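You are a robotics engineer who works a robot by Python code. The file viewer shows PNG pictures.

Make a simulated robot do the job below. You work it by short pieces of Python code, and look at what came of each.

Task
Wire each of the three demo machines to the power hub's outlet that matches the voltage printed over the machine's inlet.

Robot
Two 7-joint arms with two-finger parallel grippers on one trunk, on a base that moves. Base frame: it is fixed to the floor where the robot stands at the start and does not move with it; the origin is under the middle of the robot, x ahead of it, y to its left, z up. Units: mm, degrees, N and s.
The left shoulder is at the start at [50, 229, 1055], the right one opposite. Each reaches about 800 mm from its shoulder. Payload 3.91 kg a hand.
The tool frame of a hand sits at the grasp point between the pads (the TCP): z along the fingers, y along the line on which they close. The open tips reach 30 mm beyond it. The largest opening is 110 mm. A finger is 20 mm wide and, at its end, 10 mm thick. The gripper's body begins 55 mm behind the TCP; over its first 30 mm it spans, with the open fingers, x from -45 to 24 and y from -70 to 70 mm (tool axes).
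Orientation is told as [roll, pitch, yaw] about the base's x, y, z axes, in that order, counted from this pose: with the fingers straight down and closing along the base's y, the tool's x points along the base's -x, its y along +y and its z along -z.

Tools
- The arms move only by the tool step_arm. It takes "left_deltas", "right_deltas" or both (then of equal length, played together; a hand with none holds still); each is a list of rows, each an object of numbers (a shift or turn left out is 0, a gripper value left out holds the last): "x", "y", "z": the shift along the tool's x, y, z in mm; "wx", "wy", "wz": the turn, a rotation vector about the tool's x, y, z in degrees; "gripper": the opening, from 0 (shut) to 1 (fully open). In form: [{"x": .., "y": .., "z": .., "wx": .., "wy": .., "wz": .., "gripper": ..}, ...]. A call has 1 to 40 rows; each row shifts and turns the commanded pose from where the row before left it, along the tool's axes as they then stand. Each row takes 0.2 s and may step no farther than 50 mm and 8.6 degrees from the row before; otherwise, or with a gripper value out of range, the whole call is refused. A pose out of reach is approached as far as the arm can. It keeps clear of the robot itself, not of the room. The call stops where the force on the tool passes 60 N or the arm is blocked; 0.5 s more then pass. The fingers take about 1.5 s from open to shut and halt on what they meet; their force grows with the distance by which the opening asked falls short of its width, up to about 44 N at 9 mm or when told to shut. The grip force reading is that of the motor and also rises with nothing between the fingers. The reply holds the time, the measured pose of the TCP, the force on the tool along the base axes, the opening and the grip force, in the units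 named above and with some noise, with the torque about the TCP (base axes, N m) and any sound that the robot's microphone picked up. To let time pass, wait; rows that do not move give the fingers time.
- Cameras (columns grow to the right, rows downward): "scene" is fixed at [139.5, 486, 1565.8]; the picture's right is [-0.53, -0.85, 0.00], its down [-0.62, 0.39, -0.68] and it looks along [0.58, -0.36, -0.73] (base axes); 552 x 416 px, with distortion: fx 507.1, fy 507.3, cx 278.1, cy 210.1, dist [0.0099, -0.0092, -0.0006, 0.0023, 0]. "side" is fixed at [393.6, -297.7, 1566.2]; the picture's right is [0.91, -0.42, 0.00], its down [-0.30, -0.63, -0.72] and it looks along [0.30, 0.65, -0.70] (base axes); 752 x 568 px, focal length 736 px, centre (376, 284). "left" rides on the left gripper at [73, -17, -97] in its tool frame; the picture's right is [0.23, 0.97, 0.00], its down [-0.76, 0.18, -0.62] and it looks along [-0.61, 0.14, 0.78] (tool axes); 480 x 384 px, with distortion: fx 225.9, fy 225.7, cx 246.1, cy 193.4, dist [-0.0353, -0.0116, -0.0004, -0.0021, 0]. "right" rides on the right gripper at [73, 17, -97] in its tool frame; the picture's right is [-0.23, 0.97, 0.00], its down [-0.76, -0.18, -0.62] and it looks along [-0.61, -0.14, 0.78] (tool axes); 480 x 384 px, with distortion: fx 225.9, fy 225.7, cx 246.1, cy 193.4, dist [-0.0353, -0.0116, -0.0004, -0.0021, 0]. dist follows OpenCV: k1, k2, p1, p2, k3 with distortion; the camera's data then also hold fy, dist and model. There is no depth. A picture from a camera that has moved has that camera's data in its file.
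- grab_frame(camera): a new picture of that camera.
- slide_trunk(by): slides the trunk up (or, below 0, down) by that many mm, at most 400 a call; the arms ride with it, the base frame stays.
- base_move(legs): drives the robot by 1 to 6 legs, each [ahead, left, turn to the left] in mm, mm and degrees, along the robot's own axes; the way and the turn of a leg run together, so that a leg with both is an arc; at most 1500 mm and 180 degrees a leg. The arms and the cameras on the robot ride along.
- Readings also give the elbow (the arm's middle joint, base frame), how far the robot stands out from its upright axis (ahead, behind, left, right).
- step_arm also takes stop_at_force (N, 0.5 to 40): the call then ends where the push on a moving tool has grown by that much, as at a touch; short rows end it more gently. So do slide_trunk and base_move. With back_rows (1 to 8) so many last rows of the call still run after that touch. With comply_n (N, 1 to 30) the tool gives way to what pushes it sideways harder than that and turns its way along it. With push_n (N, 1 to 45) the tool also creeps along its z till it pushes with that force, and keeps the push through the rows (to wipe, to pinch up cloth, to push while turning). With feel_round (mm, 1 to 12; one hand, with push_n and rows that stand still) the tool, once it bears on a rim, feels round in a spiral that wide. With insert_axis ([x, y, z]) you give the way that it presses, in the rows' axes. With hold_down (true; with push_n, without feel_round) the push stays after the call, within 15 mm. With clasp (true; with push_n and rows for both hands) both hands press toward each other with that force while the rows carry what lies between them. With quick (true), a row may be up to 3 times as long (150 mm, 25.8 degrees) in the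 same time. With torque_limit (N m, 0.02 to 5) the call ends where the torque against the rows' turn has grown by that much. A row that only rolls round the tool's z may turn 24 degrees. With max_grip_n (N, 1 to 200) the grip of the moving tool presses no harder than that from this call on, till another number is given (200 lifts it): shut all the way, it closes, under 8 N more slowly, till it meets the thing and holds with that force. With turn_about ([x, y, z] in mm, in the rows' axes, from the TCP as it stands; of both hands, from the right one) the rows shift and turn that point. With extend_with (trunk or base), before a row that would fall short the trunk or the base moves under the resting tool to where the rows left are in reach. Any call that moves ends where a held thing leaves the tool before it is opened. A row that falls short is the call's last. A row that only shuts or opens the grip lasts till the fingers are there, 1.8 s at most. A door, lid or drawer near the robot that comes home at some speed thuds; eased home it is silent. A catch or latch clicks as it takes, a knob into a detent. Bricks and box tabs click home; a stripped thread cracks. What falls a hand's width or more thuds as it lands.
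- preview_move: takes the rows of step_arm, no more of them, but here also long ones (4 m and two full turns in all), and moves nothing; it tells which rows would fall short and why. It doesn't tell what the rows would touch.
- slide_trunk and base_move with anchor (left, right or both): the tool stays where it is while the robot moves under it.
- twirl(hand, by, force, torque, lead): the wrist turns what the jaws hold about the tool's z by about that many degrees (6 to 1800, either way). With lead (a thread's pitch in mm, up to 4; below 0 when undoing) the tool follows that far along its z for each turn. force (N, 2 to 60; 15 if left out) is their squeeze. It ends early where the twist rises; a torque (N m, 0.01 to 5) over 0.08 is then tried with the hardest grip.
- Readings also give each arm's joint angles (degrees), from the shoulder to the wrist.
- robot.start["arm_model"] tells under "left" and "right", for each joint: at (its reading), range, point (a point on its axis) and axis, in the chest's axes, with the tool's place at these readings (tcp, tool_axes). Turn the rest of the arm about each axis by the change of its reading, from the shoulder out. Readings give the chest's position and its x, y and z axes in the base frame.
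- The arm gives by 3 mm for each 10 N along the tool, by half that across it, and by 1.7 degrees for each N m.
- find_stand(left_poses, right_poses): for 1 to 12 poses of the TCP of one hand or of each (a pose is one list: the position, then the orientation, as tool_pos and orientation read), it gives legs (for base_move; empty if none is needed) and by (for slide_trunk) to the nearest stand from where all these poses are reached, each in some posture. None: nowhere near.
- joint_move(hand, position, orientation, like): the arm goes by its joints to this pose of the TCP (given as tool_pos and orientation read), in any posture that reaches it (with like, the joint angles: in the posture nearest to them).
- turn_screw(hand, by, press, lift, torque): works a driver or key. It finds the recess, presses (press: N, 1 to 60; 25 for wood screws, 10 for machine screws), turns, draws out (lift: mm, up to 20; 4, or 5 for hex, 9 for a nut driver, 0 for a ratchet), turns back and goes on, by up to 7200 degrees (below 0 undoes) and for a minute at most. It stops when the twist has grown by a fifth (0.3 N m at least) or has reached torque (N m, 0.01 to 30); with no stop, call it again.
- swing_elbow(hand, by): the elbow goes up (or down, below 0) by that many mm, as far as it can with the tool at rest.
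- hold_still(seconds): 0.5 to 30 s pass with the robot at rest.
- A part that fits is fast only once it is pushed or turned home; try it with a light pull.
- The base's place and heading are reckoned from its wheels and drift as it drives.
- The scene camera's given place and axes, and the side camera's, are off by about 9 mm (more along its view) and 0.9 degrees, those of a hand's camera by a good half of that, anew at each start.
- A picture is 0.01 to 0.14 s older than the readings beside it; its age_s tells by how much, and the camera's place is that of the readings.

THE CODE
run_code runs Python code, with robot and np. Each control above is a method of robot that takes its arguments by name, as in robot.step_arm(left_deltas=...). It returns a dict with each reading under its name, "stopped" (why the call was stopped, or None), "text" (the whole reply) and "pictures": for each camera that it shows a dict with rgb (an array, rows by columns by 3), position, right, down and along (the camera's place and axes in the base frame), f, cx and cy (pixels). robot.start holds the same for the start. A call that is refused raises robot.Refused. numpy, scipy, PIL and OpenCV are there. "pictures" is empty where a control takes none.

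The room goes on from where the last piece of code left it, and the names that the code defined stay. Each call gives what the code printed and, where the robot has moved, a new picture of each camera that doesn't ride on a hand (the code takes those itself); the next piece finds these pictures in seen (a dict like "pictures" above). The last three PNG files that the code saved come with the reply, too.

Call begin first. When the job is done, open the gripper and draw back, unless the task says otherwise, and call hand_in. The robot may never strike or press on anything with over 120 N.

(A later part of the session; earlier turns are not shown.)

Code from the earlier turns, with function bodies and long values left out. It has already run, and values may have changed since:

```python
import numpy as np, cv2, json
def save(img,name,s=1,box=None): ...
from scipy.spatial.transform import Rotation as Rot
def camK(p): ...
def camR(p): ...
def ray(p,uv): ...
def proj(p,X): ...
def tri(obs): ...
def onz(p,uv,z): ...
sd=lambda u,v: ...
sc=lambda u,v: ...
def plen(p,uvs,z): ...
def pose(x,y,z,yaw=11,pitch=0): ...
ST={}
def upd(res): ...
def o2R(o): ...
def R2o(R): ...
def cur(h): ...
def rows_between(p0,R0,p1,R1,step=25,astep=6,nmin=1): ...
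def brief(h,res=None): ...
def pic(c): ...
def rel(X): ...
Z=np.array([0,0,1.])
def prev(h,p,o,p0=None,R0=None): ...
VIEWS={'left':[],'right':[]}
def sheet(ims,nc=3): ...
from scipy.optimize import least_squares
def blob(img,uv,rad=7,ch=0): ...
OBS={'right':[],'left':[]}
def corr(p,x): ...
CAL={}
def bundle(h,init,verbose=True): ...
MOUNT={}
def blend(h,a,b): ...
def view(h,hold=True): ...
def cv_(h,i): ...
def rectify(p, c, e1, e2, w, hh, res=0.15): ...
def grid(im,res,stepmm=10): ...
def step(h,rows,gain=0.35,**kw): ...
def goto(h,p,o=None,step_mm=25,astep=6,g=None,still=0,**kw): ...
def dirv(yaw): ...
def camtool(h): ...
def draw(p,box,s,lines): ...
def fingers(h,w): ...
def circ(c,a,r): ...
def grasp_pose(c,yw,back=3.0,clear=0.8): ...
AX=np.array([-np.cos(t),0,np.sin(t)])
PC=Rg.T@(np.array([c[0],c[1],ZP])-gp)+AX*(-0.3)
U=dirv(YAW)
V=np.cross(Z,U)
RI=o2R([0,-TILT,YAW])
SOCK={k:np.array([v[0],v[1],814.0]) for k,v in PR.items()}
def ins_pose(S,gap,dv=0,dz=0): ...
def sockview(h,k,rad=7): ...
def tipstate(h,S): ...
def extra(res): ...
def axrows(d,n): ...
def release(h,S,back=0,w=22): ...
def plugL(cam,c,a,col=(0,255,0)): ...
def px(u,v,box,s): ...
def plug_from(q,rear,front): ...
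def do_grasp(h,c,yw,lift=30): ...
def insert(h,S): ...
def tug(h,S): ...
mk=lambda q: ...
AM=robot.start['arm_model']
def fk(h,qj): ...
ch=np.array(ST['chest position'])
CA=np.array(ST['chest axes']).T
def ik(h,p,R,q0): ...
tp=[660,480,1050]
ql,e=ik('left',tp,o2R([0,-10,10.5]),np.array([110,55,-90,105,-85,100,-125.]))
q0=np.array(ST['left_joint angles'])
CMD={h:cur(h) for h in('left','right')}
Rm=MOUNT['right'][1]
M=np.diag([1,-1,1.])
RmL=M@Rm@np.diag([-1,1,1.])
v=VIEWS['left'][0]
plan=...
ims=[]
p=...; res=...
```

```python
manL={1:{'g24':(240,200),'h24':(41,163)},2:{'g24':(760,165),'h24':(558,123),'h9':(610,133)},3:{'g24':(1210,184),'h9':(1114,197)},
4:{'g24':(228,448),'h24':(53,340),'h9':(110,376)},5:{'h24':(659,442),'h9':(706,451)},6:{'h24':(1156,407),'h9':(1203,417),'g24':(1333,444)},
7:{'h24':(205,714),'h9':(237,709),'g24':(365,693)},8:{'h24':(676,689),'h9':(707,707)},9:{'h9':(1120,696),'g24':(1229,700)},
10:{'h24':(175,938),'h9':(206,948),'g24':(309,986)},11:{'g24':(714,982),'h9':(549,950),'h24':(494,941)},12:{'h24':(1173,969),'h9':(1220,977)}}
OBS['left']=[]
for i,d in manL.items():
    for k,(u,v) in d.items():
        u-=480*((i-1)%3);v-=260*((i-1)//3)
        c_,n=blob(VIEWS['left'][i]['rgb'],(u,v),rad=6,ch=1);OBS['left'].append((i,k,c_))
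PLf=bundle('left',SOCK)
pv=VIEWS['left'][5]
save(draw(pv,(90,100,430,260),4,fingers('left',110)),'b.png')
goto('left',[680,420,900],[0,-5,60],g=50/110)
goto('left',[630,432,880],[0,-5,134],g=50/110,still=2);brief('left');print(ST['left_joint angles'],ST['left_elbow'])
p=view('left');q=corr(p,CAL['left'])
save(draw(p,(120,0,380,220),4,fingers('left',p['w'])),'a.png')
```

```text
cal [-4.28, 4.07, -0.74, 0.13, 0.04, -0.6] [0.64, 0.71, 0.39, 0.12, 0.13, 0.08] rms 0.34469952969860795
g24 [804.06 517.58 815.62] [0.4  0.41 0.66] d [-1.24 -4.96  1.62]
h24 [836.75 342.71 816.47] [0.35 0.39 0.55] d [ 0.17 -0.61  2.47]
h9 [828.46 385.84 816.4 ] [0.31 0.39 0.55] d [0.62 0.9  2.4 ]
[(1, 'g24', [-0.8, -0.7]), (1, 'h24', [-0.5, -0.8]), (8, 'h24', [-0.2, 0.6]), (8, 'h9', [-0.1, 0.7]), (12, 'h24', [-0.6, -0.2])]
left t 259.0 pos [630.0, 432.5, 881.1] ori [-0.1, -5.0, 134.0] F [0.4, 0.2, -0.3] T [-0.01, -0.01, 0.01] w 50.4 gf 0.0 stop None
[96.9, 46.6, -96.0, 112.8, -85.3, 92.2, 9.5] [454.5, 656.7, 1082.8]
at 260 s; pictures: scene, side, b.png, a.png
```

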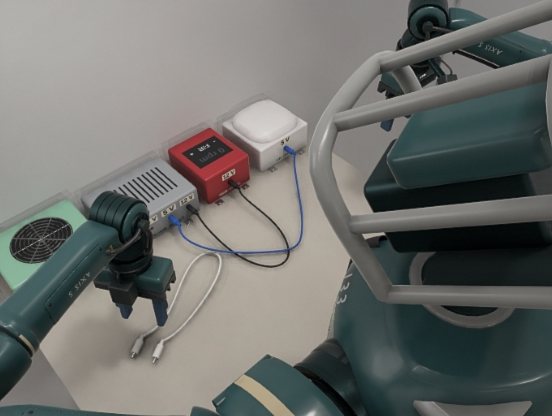

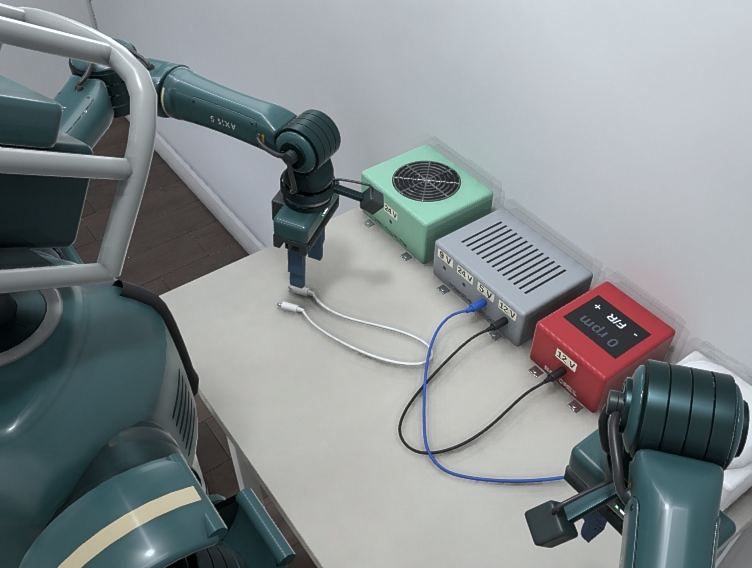

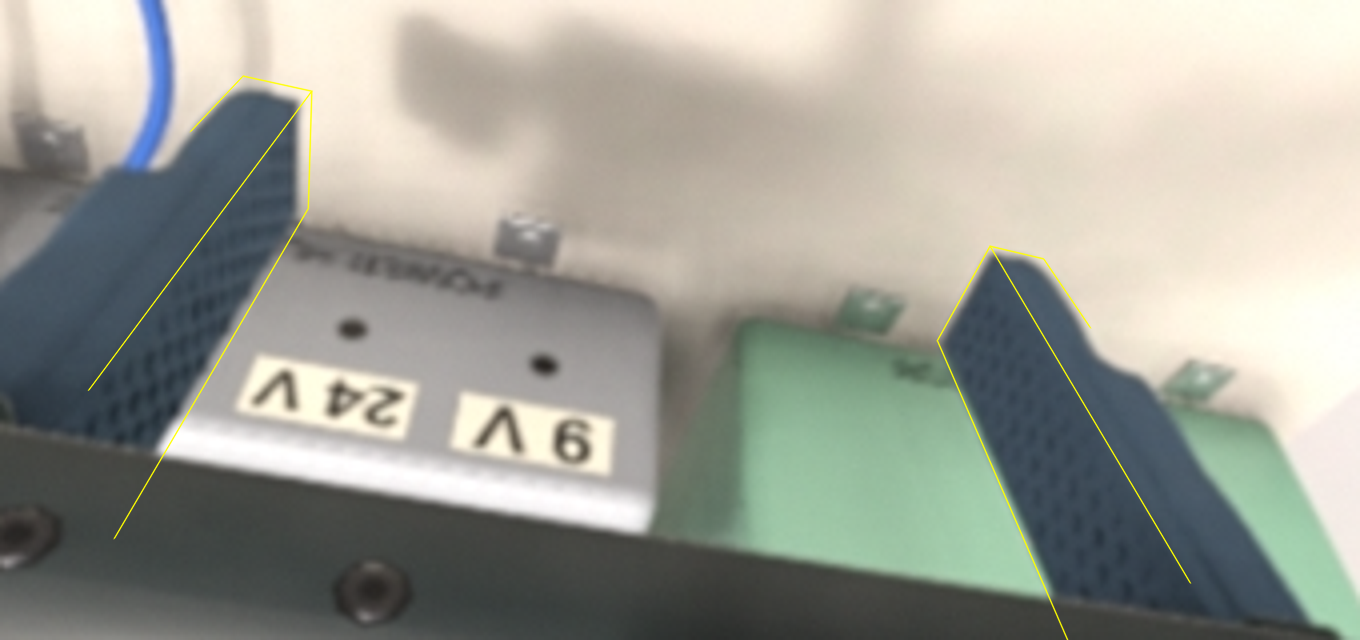

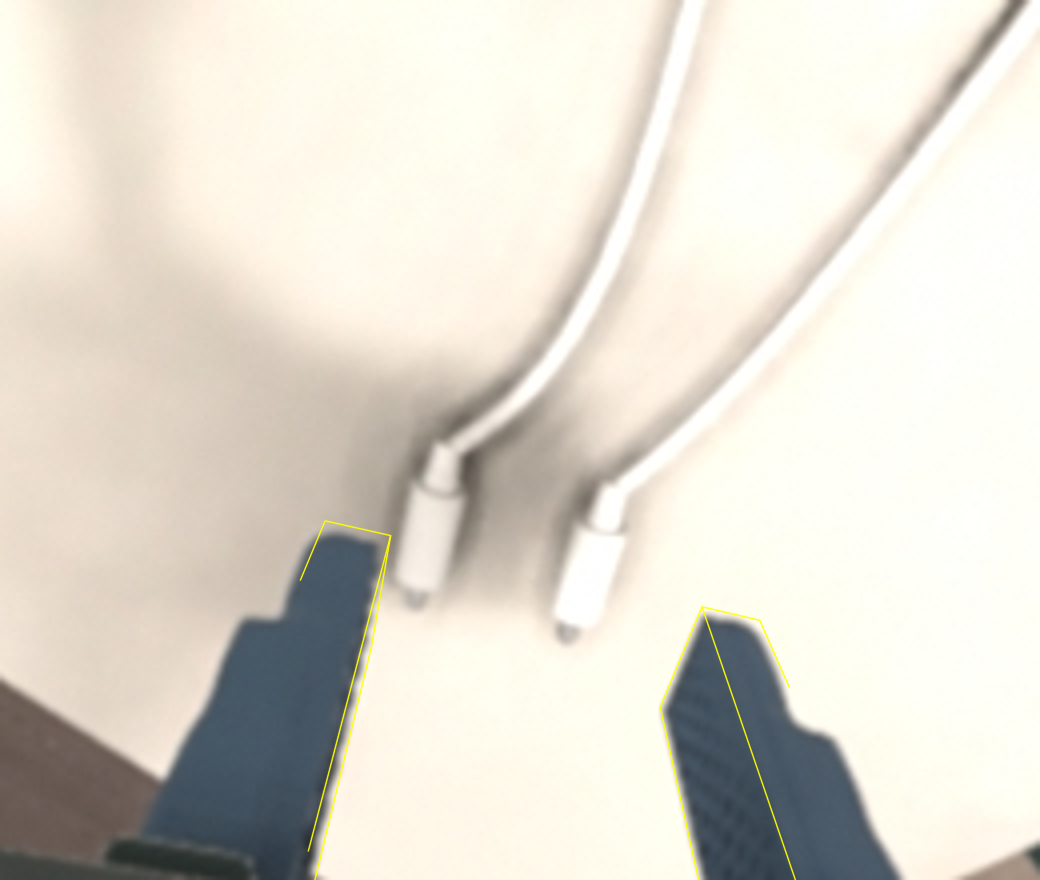

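```python
bx=(90,100,430,260)
FC=[([10,-55.5,30],px(298,98,bx,4)),([-10,-55.5,29.5],px(298,208,bx,4)),([10,55.2,30],px(992,250,bx,4)),([-10,55.2,30],px(941,343,bx,4))]
def bundle2(h,init):
    obs=OBS[h];ks=sorted({k for _,k,_ in obs})
    def f(x):
        r=[]
        for i,k,c in obs:
            j=ks.index(k);r+=list(proj(corr(VIEWS[h][i],x[:6]),x[6+3*j:9+3*j])-c)
        CAL[h]=x[:6];ct=camtool(h)
        for X,uv in FC: r+=list(0.7*(proj(ct,X)-np.array(uv)))
        for j,k in enumerate(ks): r.append(0.3*(x[8+3*j]-814))
        return np.array(r)
    s=least_squares(f,np.r_[CAL[h],np.concatenate([init[k] for k in ks])],loss='soft_l1',f_scale=0.5)
    CAL[h]=s.x[:6];n=2*len(obs);print(s.x[:6],'rms',np.sqrt(np.mean(s.fun[:n]**2)),s.fun[n:])
    out={k:s.x[6+3*j:9+3*j] for j,k in enumerate(ks)};print(out);return out
PLf=bundle2('left',PLf)
q=corr(p,CAL['left']);box=(120,0,380,220)
cA,yA=plug_from(q,px(439,484,box,4),px(420,583,box,4))
cB,yB=plug_from(q,px(604,525,box,4),px(576,617,box,4))
v4=corr(VIEWS['left'][4],CAL['left']);v10=corr(VIEWS['left'][10],CAL['left'])
save(draw(p,(180,80,320,180),7,fingers('left',p['w'])+plugL(q,cA,dirv(yA))+plugL(q,cB,dirv(yB))),'a.png')
save(np.hstack([draw(v4,(340,0,460,90),5,plugL(v4,cA,dirv(yA))),draw(v10,(320,0,440,90),5,plugL(v10,cA,dirv(yA)))]),'b.png')
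```

```text
[-3.57  3.4   0.06  0.15 -0.07 -0.62] rms 0.3707835977148086 [ 0.91 -0.87  0.27  0.75 -0.29 -0.08 -0.63  0.22  0.19  0.49  0.46]
{'g24': array([804.12, 517.72, 814.63]), 'h24': array([836.59, 342.97, 815.64]), 'h9': array([828.33, 386.08, 815.53])}
len 25.97806721092996 c [625.71 465.37 784.8 ] yaw 134.31428012615203
len 25.40072465436125 c [597.8  438.64 784.8 ] yaw 135.76144600033103
at 260 s; pictures: a.png, b.png
```

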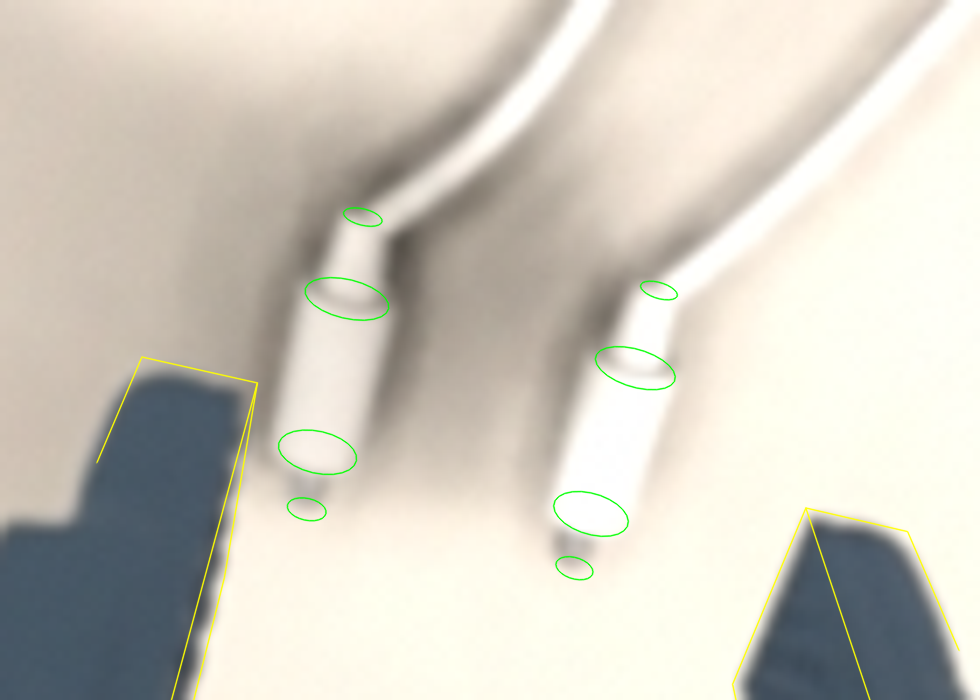

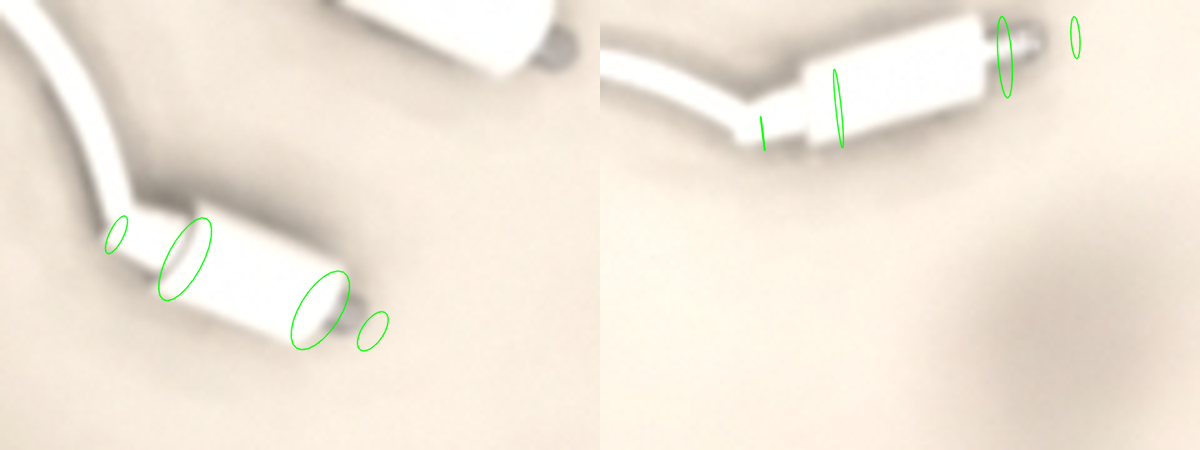

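```python
c=cB-dirv(yB)*1.8;yw=135.5
gp,go=grasp_pose(c,yw)
goto('left',gp+Z*30,go,g=24/110,still=2,step_mm=10)
goto('left',gp+Z*14,go,still=2,step_mm=8);brief('left')
p=view('left');q=corr(p,CAL['left']);im1=draw(p,(190,80,300,200),6,fingers('left',p['w'])+plugL(q,c+Z*1.5,dirv(yw)))
goto('left',gp+Z*7,go,still=1,step_mm=4);z0=CMD['left'][0][2]
res=goto('left',gp-Z*4,go,step_mm=0.5,stop_at_force=2.5);brief('left');print(z0)
p=view('left');q=corr(p,CAL['left']);im2=draw(p,(190,80,300,200),6,fingers('left',p['w'])+plugL(camtool('left'),PC-[0,0,0.8],AX))
save(np.hstack([im1,im2]),'a.png');print(p['position'],p['tcp'])
```

```text
left t 261.9 pos [602.0, 433.9, 826.3] ori [-0.3, -5.0, 135.4] F [0.6, 0.5, 0.5] T [-0.03, 0.02, 0.01] w 24.0 gf 0.1 stop None
STOPPED stopped in row 17 (left hand): the force on the tool changed by as much as was asked; the commanded pose now lies on the row's line, as far along as the tool got
left t 267.2 pos [603.2, 434.0, 809.7] ori [0.1, -4.9, 135.3] F [0.4, 0.0, 0.5] T [0.01, 0.0, 0.0] w 24.0 gf 0.1 stop stopped in row 17 (left hand): the force on the tool changed by as much as was asked; the commanded pose now lies on the row's line, as far along as the tool got
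817.7973089406487
[673.16 389.23 900.85] [603.2 433.9 809.7]
at 268 s; pictures: scene, side, a.png
```

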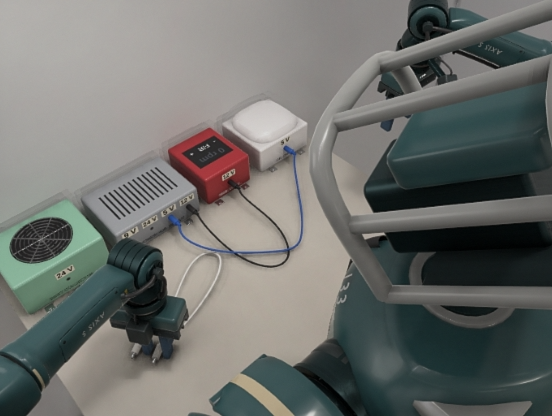

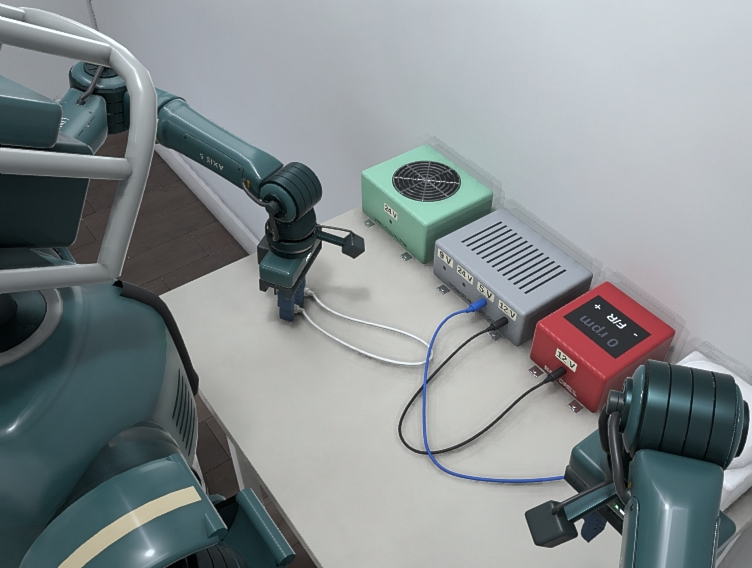

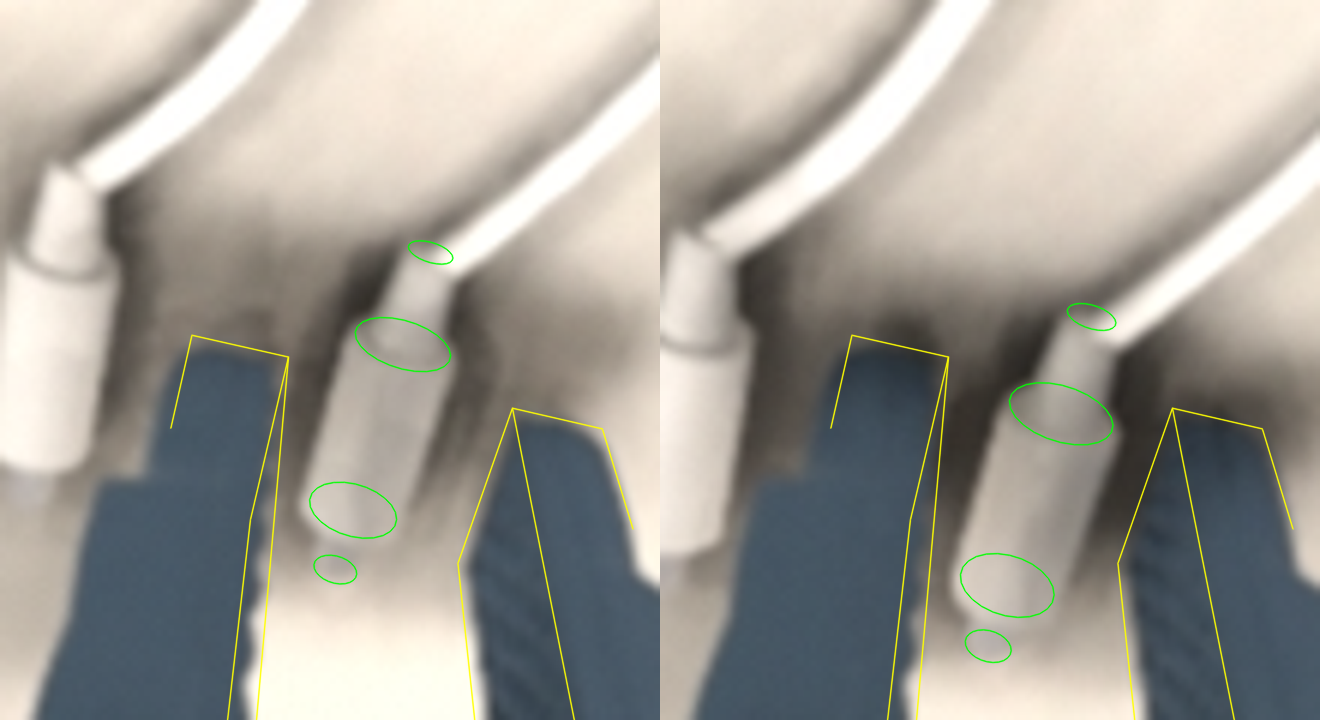

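```python
step('left',[dict(z=-0.4),dict(x=0.)])
step('left',[dict(gripper=0.0),dict(x=0.),dict(x=0.)]);brief('left')
goto('left',CMD['left'][0]+Z*45,step_mm=6,still=2);brief('left')
p=view('left');save(draw(p,(190,80,300,220),6,fingers('left',p['w'])+plugL(camtool('left'),PC,AX)),'a.png')
```

```text
left t 269.5 pos [601.9, 434.0, 810.7] ori [0.1, -4.8, 135.8] F [-0.9, 0.4, -0.1] T [0.0, -0.01, 0.04] w 10.5 gf 44.3 stop None
left t 271.6 pos [604.4, 433.3, 856.9] ori [0.1, -4.8, 135.8] F [-0.4, 0.7, 0.4] T [0.03, -0.02, 0.0] w 10.5 gf 44.2 stop None
at 272 s; pictures: scene, side, a.png
```

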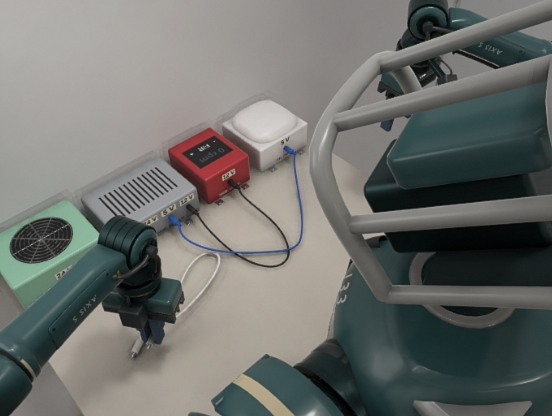

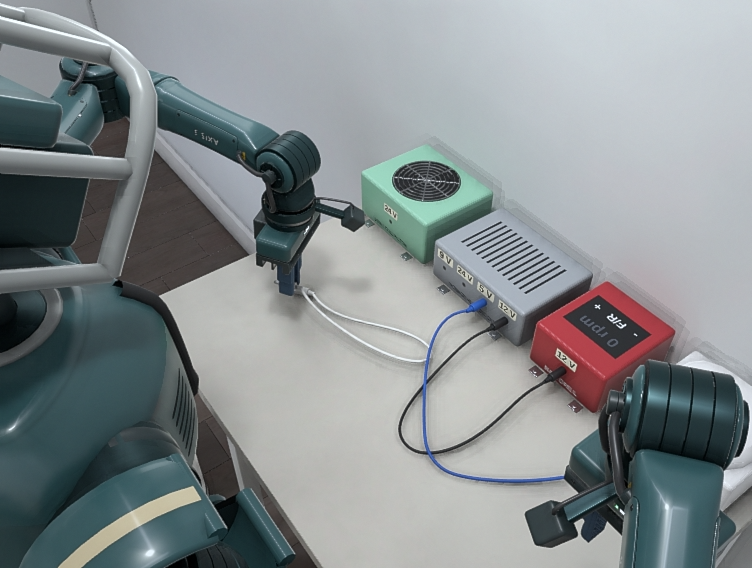

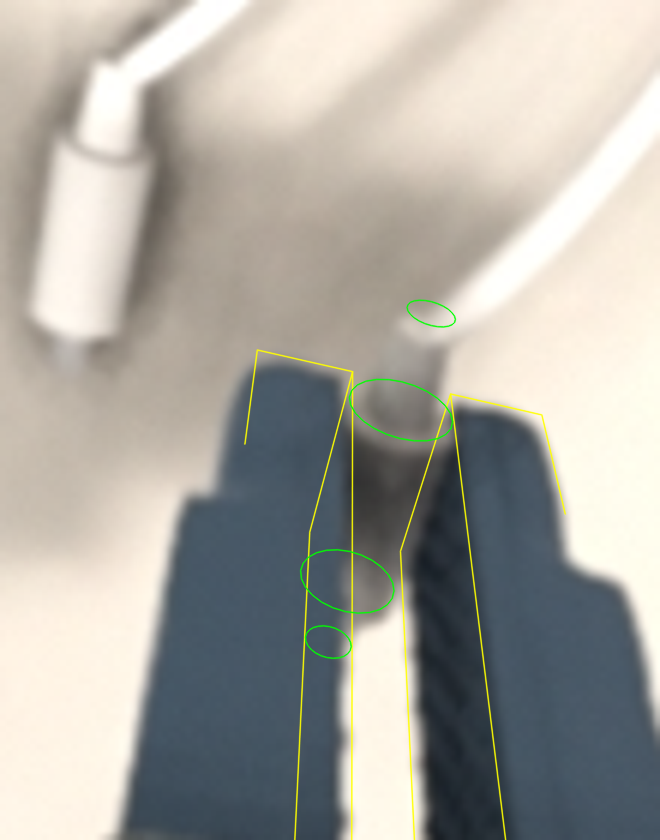

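```python
TIP=PC+AX*22.0+np.array([0,0,-0.4])
SOCK['g24']=np.array([804.1,517.7,814.3]);SOCK['h24']=np.array([836.6,343.1,814.5]);SOCK['h9']=np.array([828.3,386.1,814.5])
ims=[]
for x,y,yw_ in[(580,480,110),(595,525,75),(650,540,40),(715,515,10.5)]:
    res=goto('left',[x,y,857],[0,-5,yw_],step_mm=7,astep=4,stop_at_force=3);brief('left')
    ims.append(pic('side')['rgb'][180:460,180:540])
    if res['stopped']: break
save(sheet(ims,2),'a.png',1.6)
p=view('left');save(p['rgb'][:260],'b.png',2.5)
```

```text
left t 274.7 pos [578.6, 479.4, 857.5] ori [0.2, -5.3, 110.1] F [-0.1, 0.4, -0.2] T [-0.01, -0.01, -0.01] w 10.5 gf 44.0 stop None
left t 277.4 pos [594.8, 525.1, 858.7] ori [0.2, -5.0, 75.0] F [-0.7, -0.2, -0.2] T [-0.01, -0.03, 0.03] w 10.5 gf 44.0 stop None
left t 280.1 pos [649.1, 539.8, 856.7] ori [-0.1, -4.8, 40.0] F [-0.2, 0.5, 0.0] T [0.01, -0.01, -0.01] w 10.5 gf 44.0 stop None
left t 283.7 pos [715.0, 515.6, 857.2] ori [0.1, -5.1, 10.6] F [-0.7, 0.5, -0.3] T [-0.04, 0.0, -0.03] w 10.5 gf 43.9 stop None
at 285 s; pictures: scene, side, a.png, b.png
```

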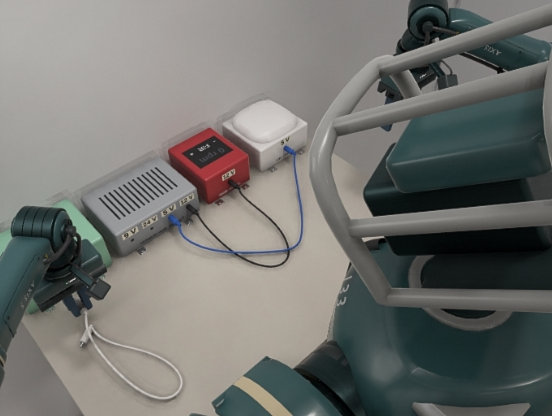

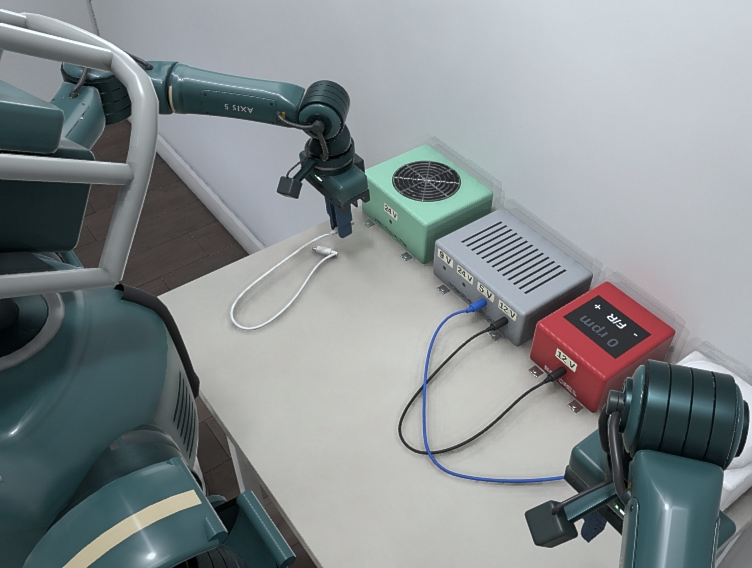

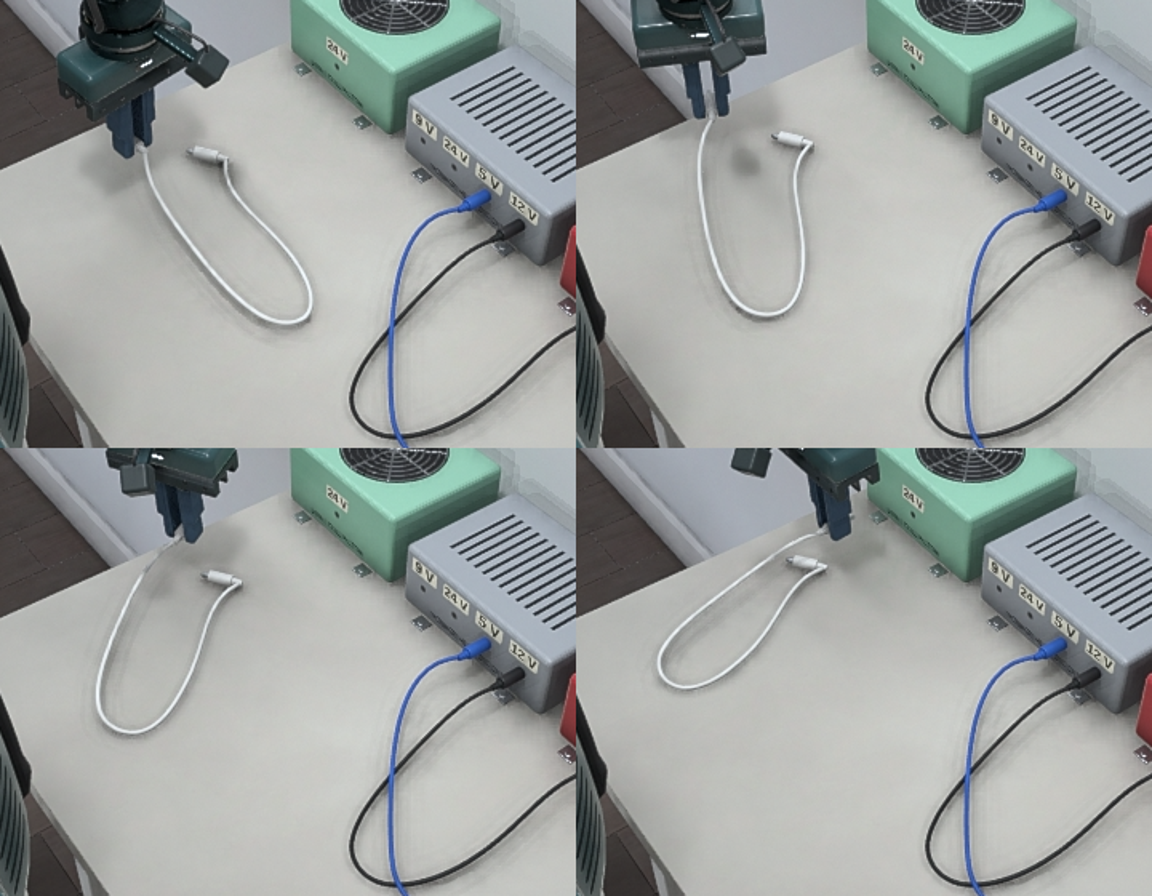

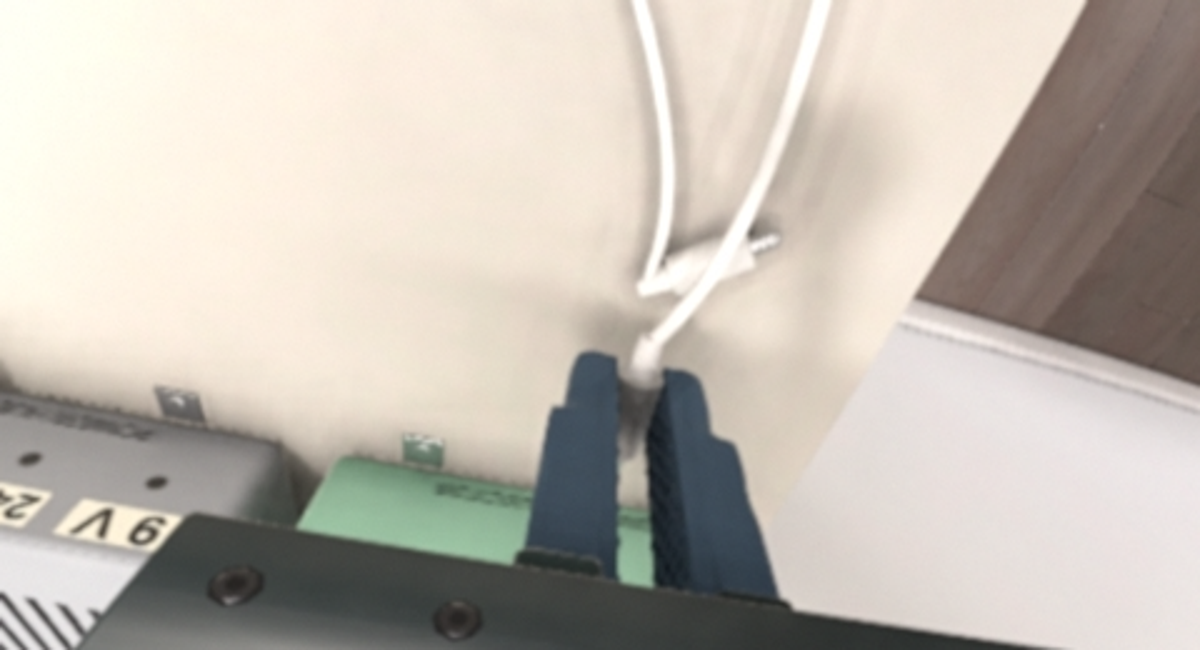

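```python
S=SOCK['g24'];ims=[]
for gap,dv,dz in[(25,-70,12),(11,-10,0)]:
    res=goto('left',ins_pose(S,gap,dv,dz),RI,step_mm=7,still=2,stop_at_force=3);brief('left')
    ims.append(pic('side')['rgb'][180:460,180:540])
p,q,c_,X1=sockview('left','g24',rad=5)
im1=draw(p,(140,20,340,230),4,[(q,circ(S,U,3),(255,0,0))])
res=goto('left',ins_pose(S,11,32,0),RI,step_mm=7,still=2,stop_at_force=3);brief('left')
p,q,c_,X2=sockview('left','g24')
im2=draw(p,(140,20,340,230),4,[(q,circ(S,U,3),(255,0,0))])
save(sheet(ims,2),'a.png',1.6);save(np.hstack([im1,im2]),'b.png')
```

```text
left t 289.2 pos [766.3, 440.2, 852.3] ori [0.1, -5.1, 10.7] F [-0.2, 0.5, 0.1] T [-0.02, 0.0, 0.01] w 10.5 gf 43.9 stop None
left t 292.3 pos [769.3, 500.9, 839.9] ori [0.1, -5.1, 10.7] F [-0.6, -0.3, -0.2] T [-0.03, 0.03, -0.02] w 10.5 gf 43.9 stop None
socket pred [253.92 199.99] seen [254.84 200.6 ] 65 dV,dZ 0.6984367680156595 0.4686689963760955
left t 295.6 pos [761.4, 540.9, 839.4] ori [0.0, -5.0, 10.2] F [-0.3, 0.7, 0.5] T [-0.04, -0.01, 0.0] w 10.5 gf 44.4 stop None
socket pred [198.72 190.1 ] seen [198.81 191.61] 70 dV,dZ 0.35289256191756424 1.5017791298130305
at 297 s; pictures: scene, side, a.png, b.png
```

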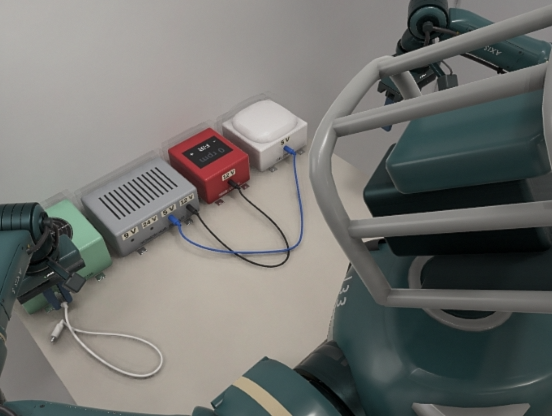

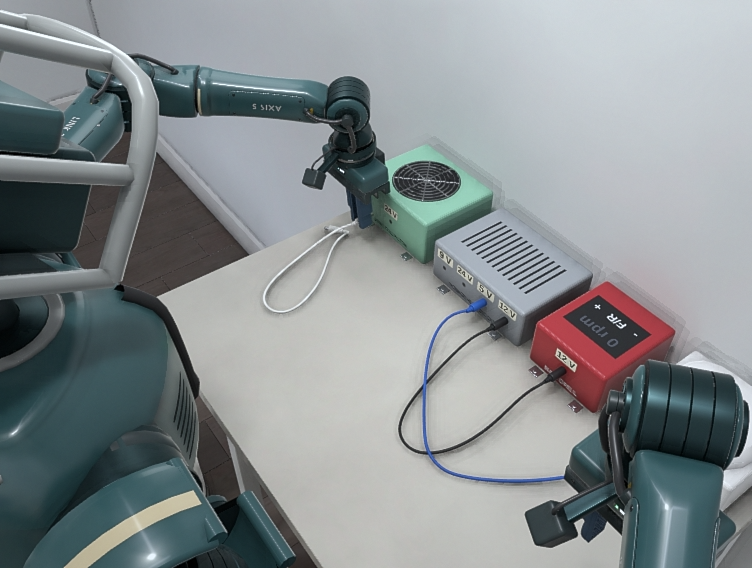

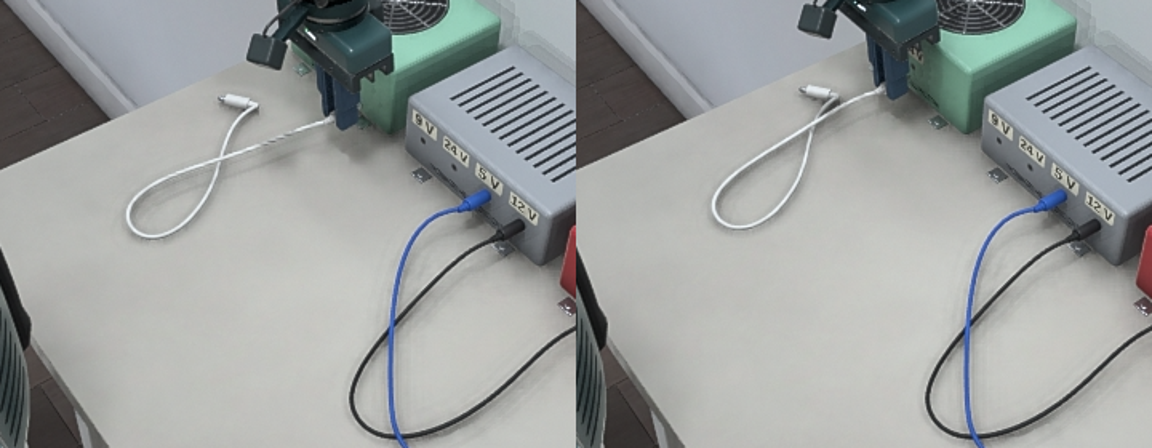

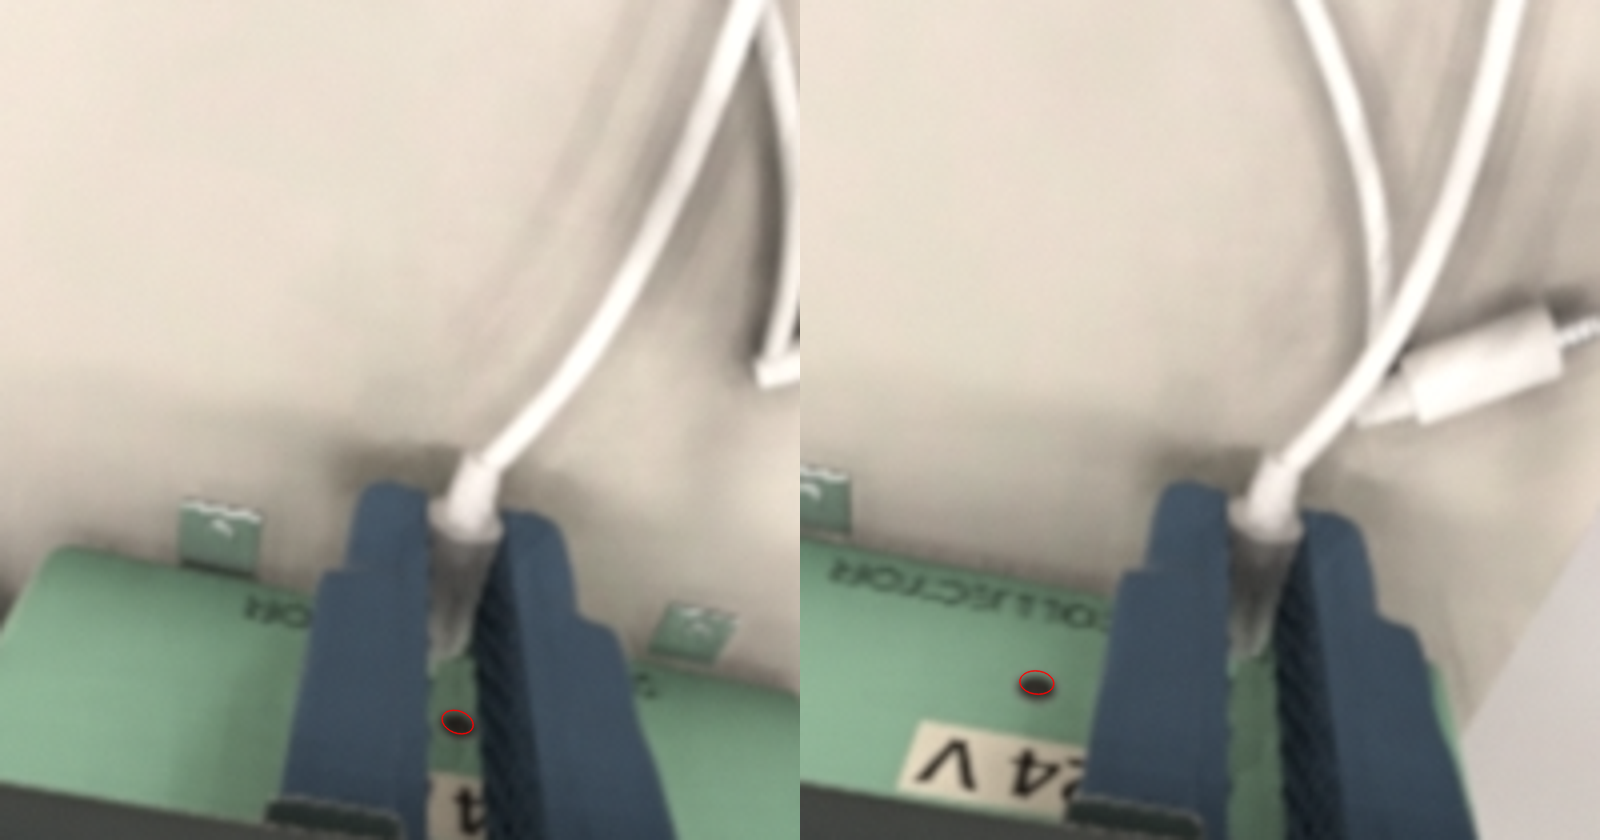

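```python
SOCK['g24']=S=S+V*0.4+Z*0.6
ims=[]
for gap,dv,dz,yw_ in[(35,-40,30,10.5),(45,-120,40,0),(50,-170,40,-10)]:
    res=goto('left',ins_pose(S,gap,dv,dz),[0,-5,yw_],step_mm=7,still=2,stop_at_force=3);brief('left')
    ims.append(pic('side')['rgb'][180:460,180:540])
    if res['stopped']: break
save(sheet(ims,2),'a.png',1.6)
```

```text
left t 300.8 pos [750.7, 466.9, 869.9] ori [0.0, -5.1, 10.2] F [0.9, -0.1, -0.1] T [0.04, -0.01, -0.01] w 10.5 gf 44.1 stop None
left t 304.9 pos [755.6, 386.8, 879.8] ori [0.1, -5.2, 0.2] F [-0.4, 0.2, 0.1] T [0.0, 0.02, 0.02] w 10.5 gf 44.7 stop None
left t 307.5 pos [758.6, 336.9, 881.4] ori [0.2, -5.2, -9.8] F [0.1, 0.3, 0.0] T [-0.03, 0.0, 0.02] w 10.5 gf 43.6 stop None
at 308 s; pictures: scene, side, a.png
```

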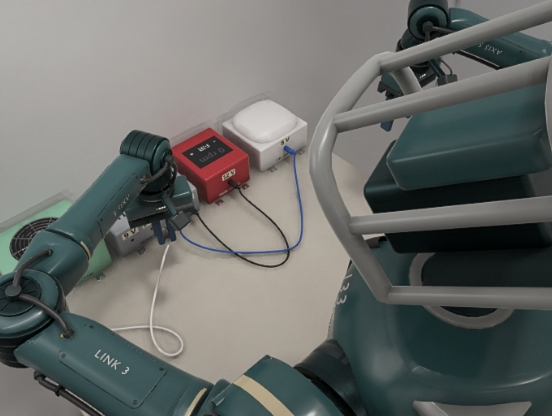

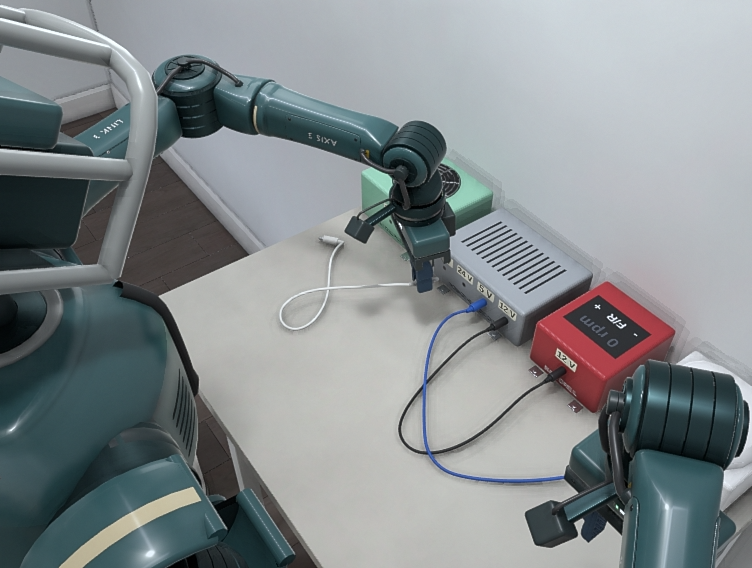

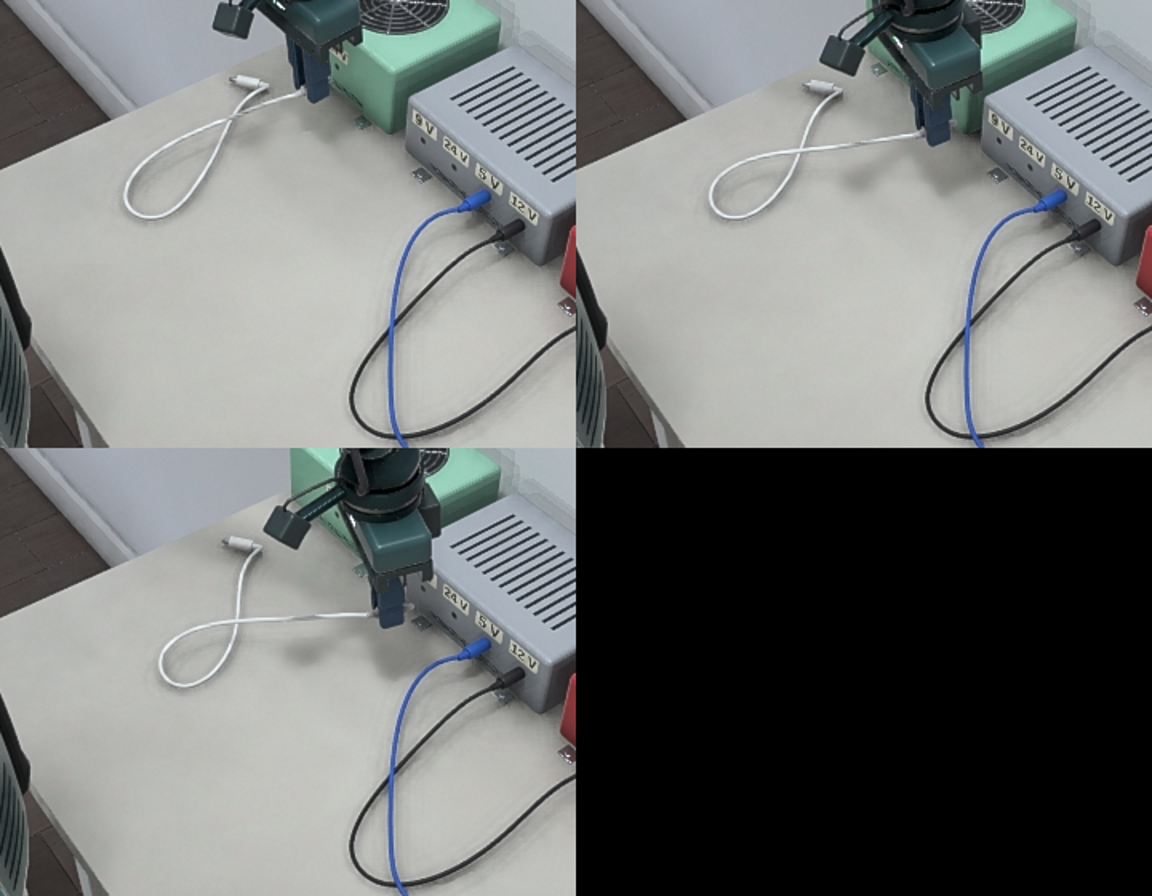

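```python
S=SOCK['h24']
res=goto('left',ins_pose(S,25,30,15),RI,step_mm=7,astep=4,stop_at_force=3)
res=goto('left',ins_pose(S,11,32,0),RI,step_mm=6,still=2,stop_at_force=3);brief('left')
mk=lambda q:[(q,circ(SOCK[k],U,3),(0,255,0)) for k in('h24','h9')]
p,q,c_,X1=sockview('left','h24');im1=draw(p,(110,100,340,230),5,mk(q))
res=goto('left',ins_pose(S,10,0,0),RI,step_mm=6,still=2,stop_at_force=3);brief('left')
p,q,c_,X2=sockview('left','h9',rad=5);im2=draw(p,(110,100,340,230),5,mk(q))
save(np.vstack([im1,im2]),'a.png');tipstate('left',S)
```

```text
left t 314.0 pos [794.3, 367.2, 839.0] ori [-0.1, -5.0, 10.5] F [0.4, 0.3, 0.0] T [0.0, 0.01, -0.02] w 10.5 gf 44.1 stop None
socket pred [196.46 190.75] seen [196.88 191.3 ] 68 dV,dZ 0.377646613933663 0.49135046219169
left t 316.3 pos [799.6, 336.6, 842.4] ori [-0.1, -5.0, 10.6] F [-0.4, 0.9, -0.5] T [0.0, 0.02, 0.0] w 10.5 gf 44.2 stop None
socket pred [295.66 207.07] seen [297.62 212.6 ] 66 dV,dZ 0.8091054701111299 5.530837833166174
  tip u,v,z [-10.7   0.5   2.1] F u,v,z [ 0.1 -0.  -0.5] T [0.01, -0.01, 0.01] w 10.5
at 317 s; pictures: scene, side, a.png
```

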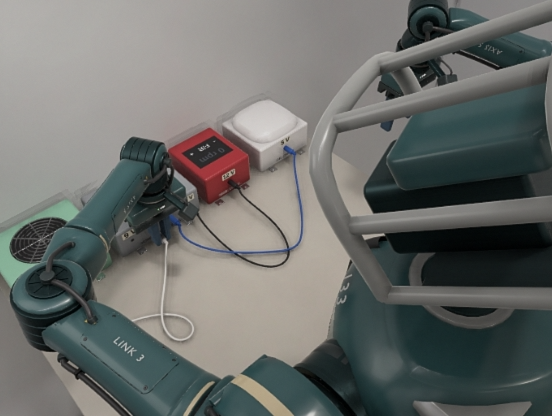

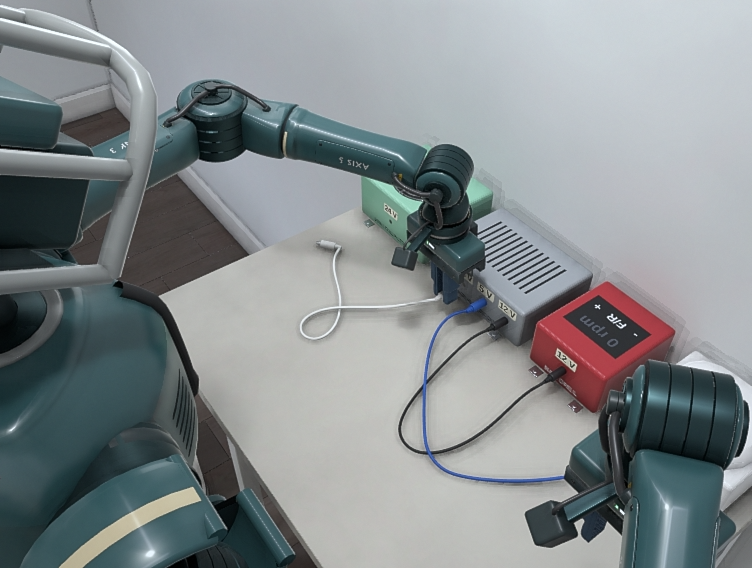

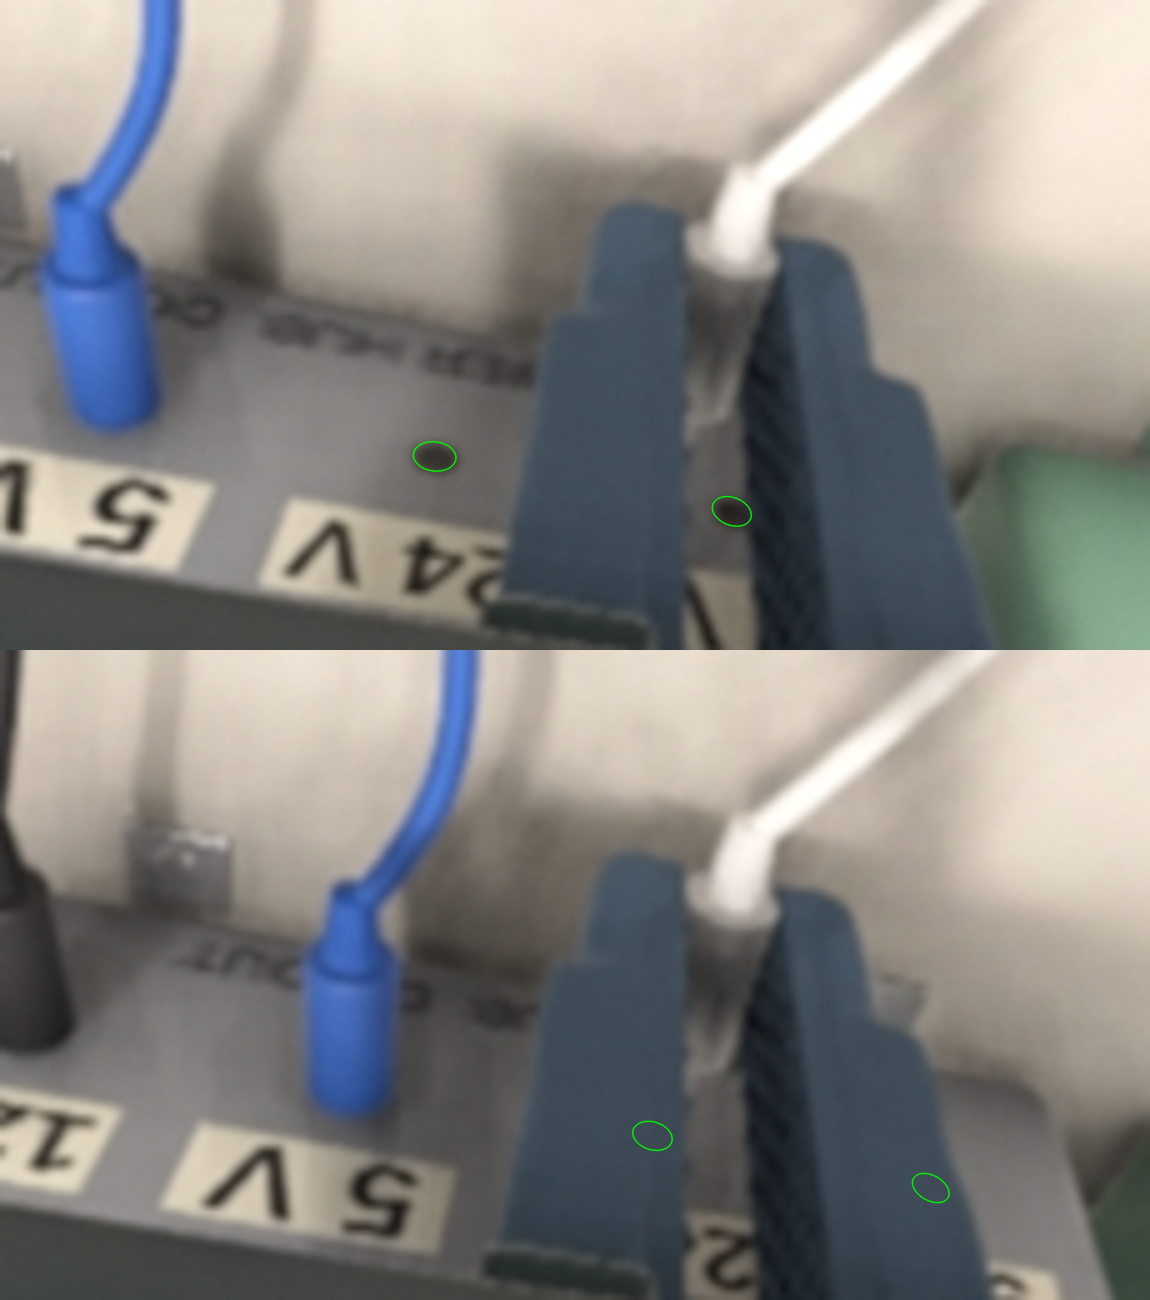

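```python
S=SOCK['h24']+V*0.1+Z*0.2
insert('left',S)
```

```text
tip u,v,z [-4.9  0.1  0. ] F u,v,z [-0.2 -0.6  0.4] T [-0.01, -0.02, -0.01] w 10.5
STOPPED stopped in row 19 (left hand): the force on the tool changed by as much as was asked; the commanded pose now lies on the row's line, as far along as the tool got
  tip u,v,z [ 2.1  0.1 -0.8] F u,v,z [ 0.1 -1.2  0.5] T [-0.03, 0.01, -0.05] w 10.5
["stopped in row 19 (left hand): the force on the tool changed by as much as was asked; the commanded pose now lies on the row's line, as far along as the tool got"]
['the left tool went since the first touch: [6.7, 1.0, 0.9]', 'heard: snap', 'stopped in row 5 (left hand): it sank and bears again, or is held from two sides; the commanded pose is now the measured one']
  tip u,v,z [ 8.5 -0.8 -0. ] F u,v,z [-2.1 -0.   0.9] T [0.02, -0.05, 0.02] w 10.5
  tip u,v,z [ 8.5 -0.8 -0. ] F u,v,z [-1.3  0.2  2.4] T [0.0, -0.06, -0.02] w 10.5
at 326 s; pictures: scene, side, a.png
```

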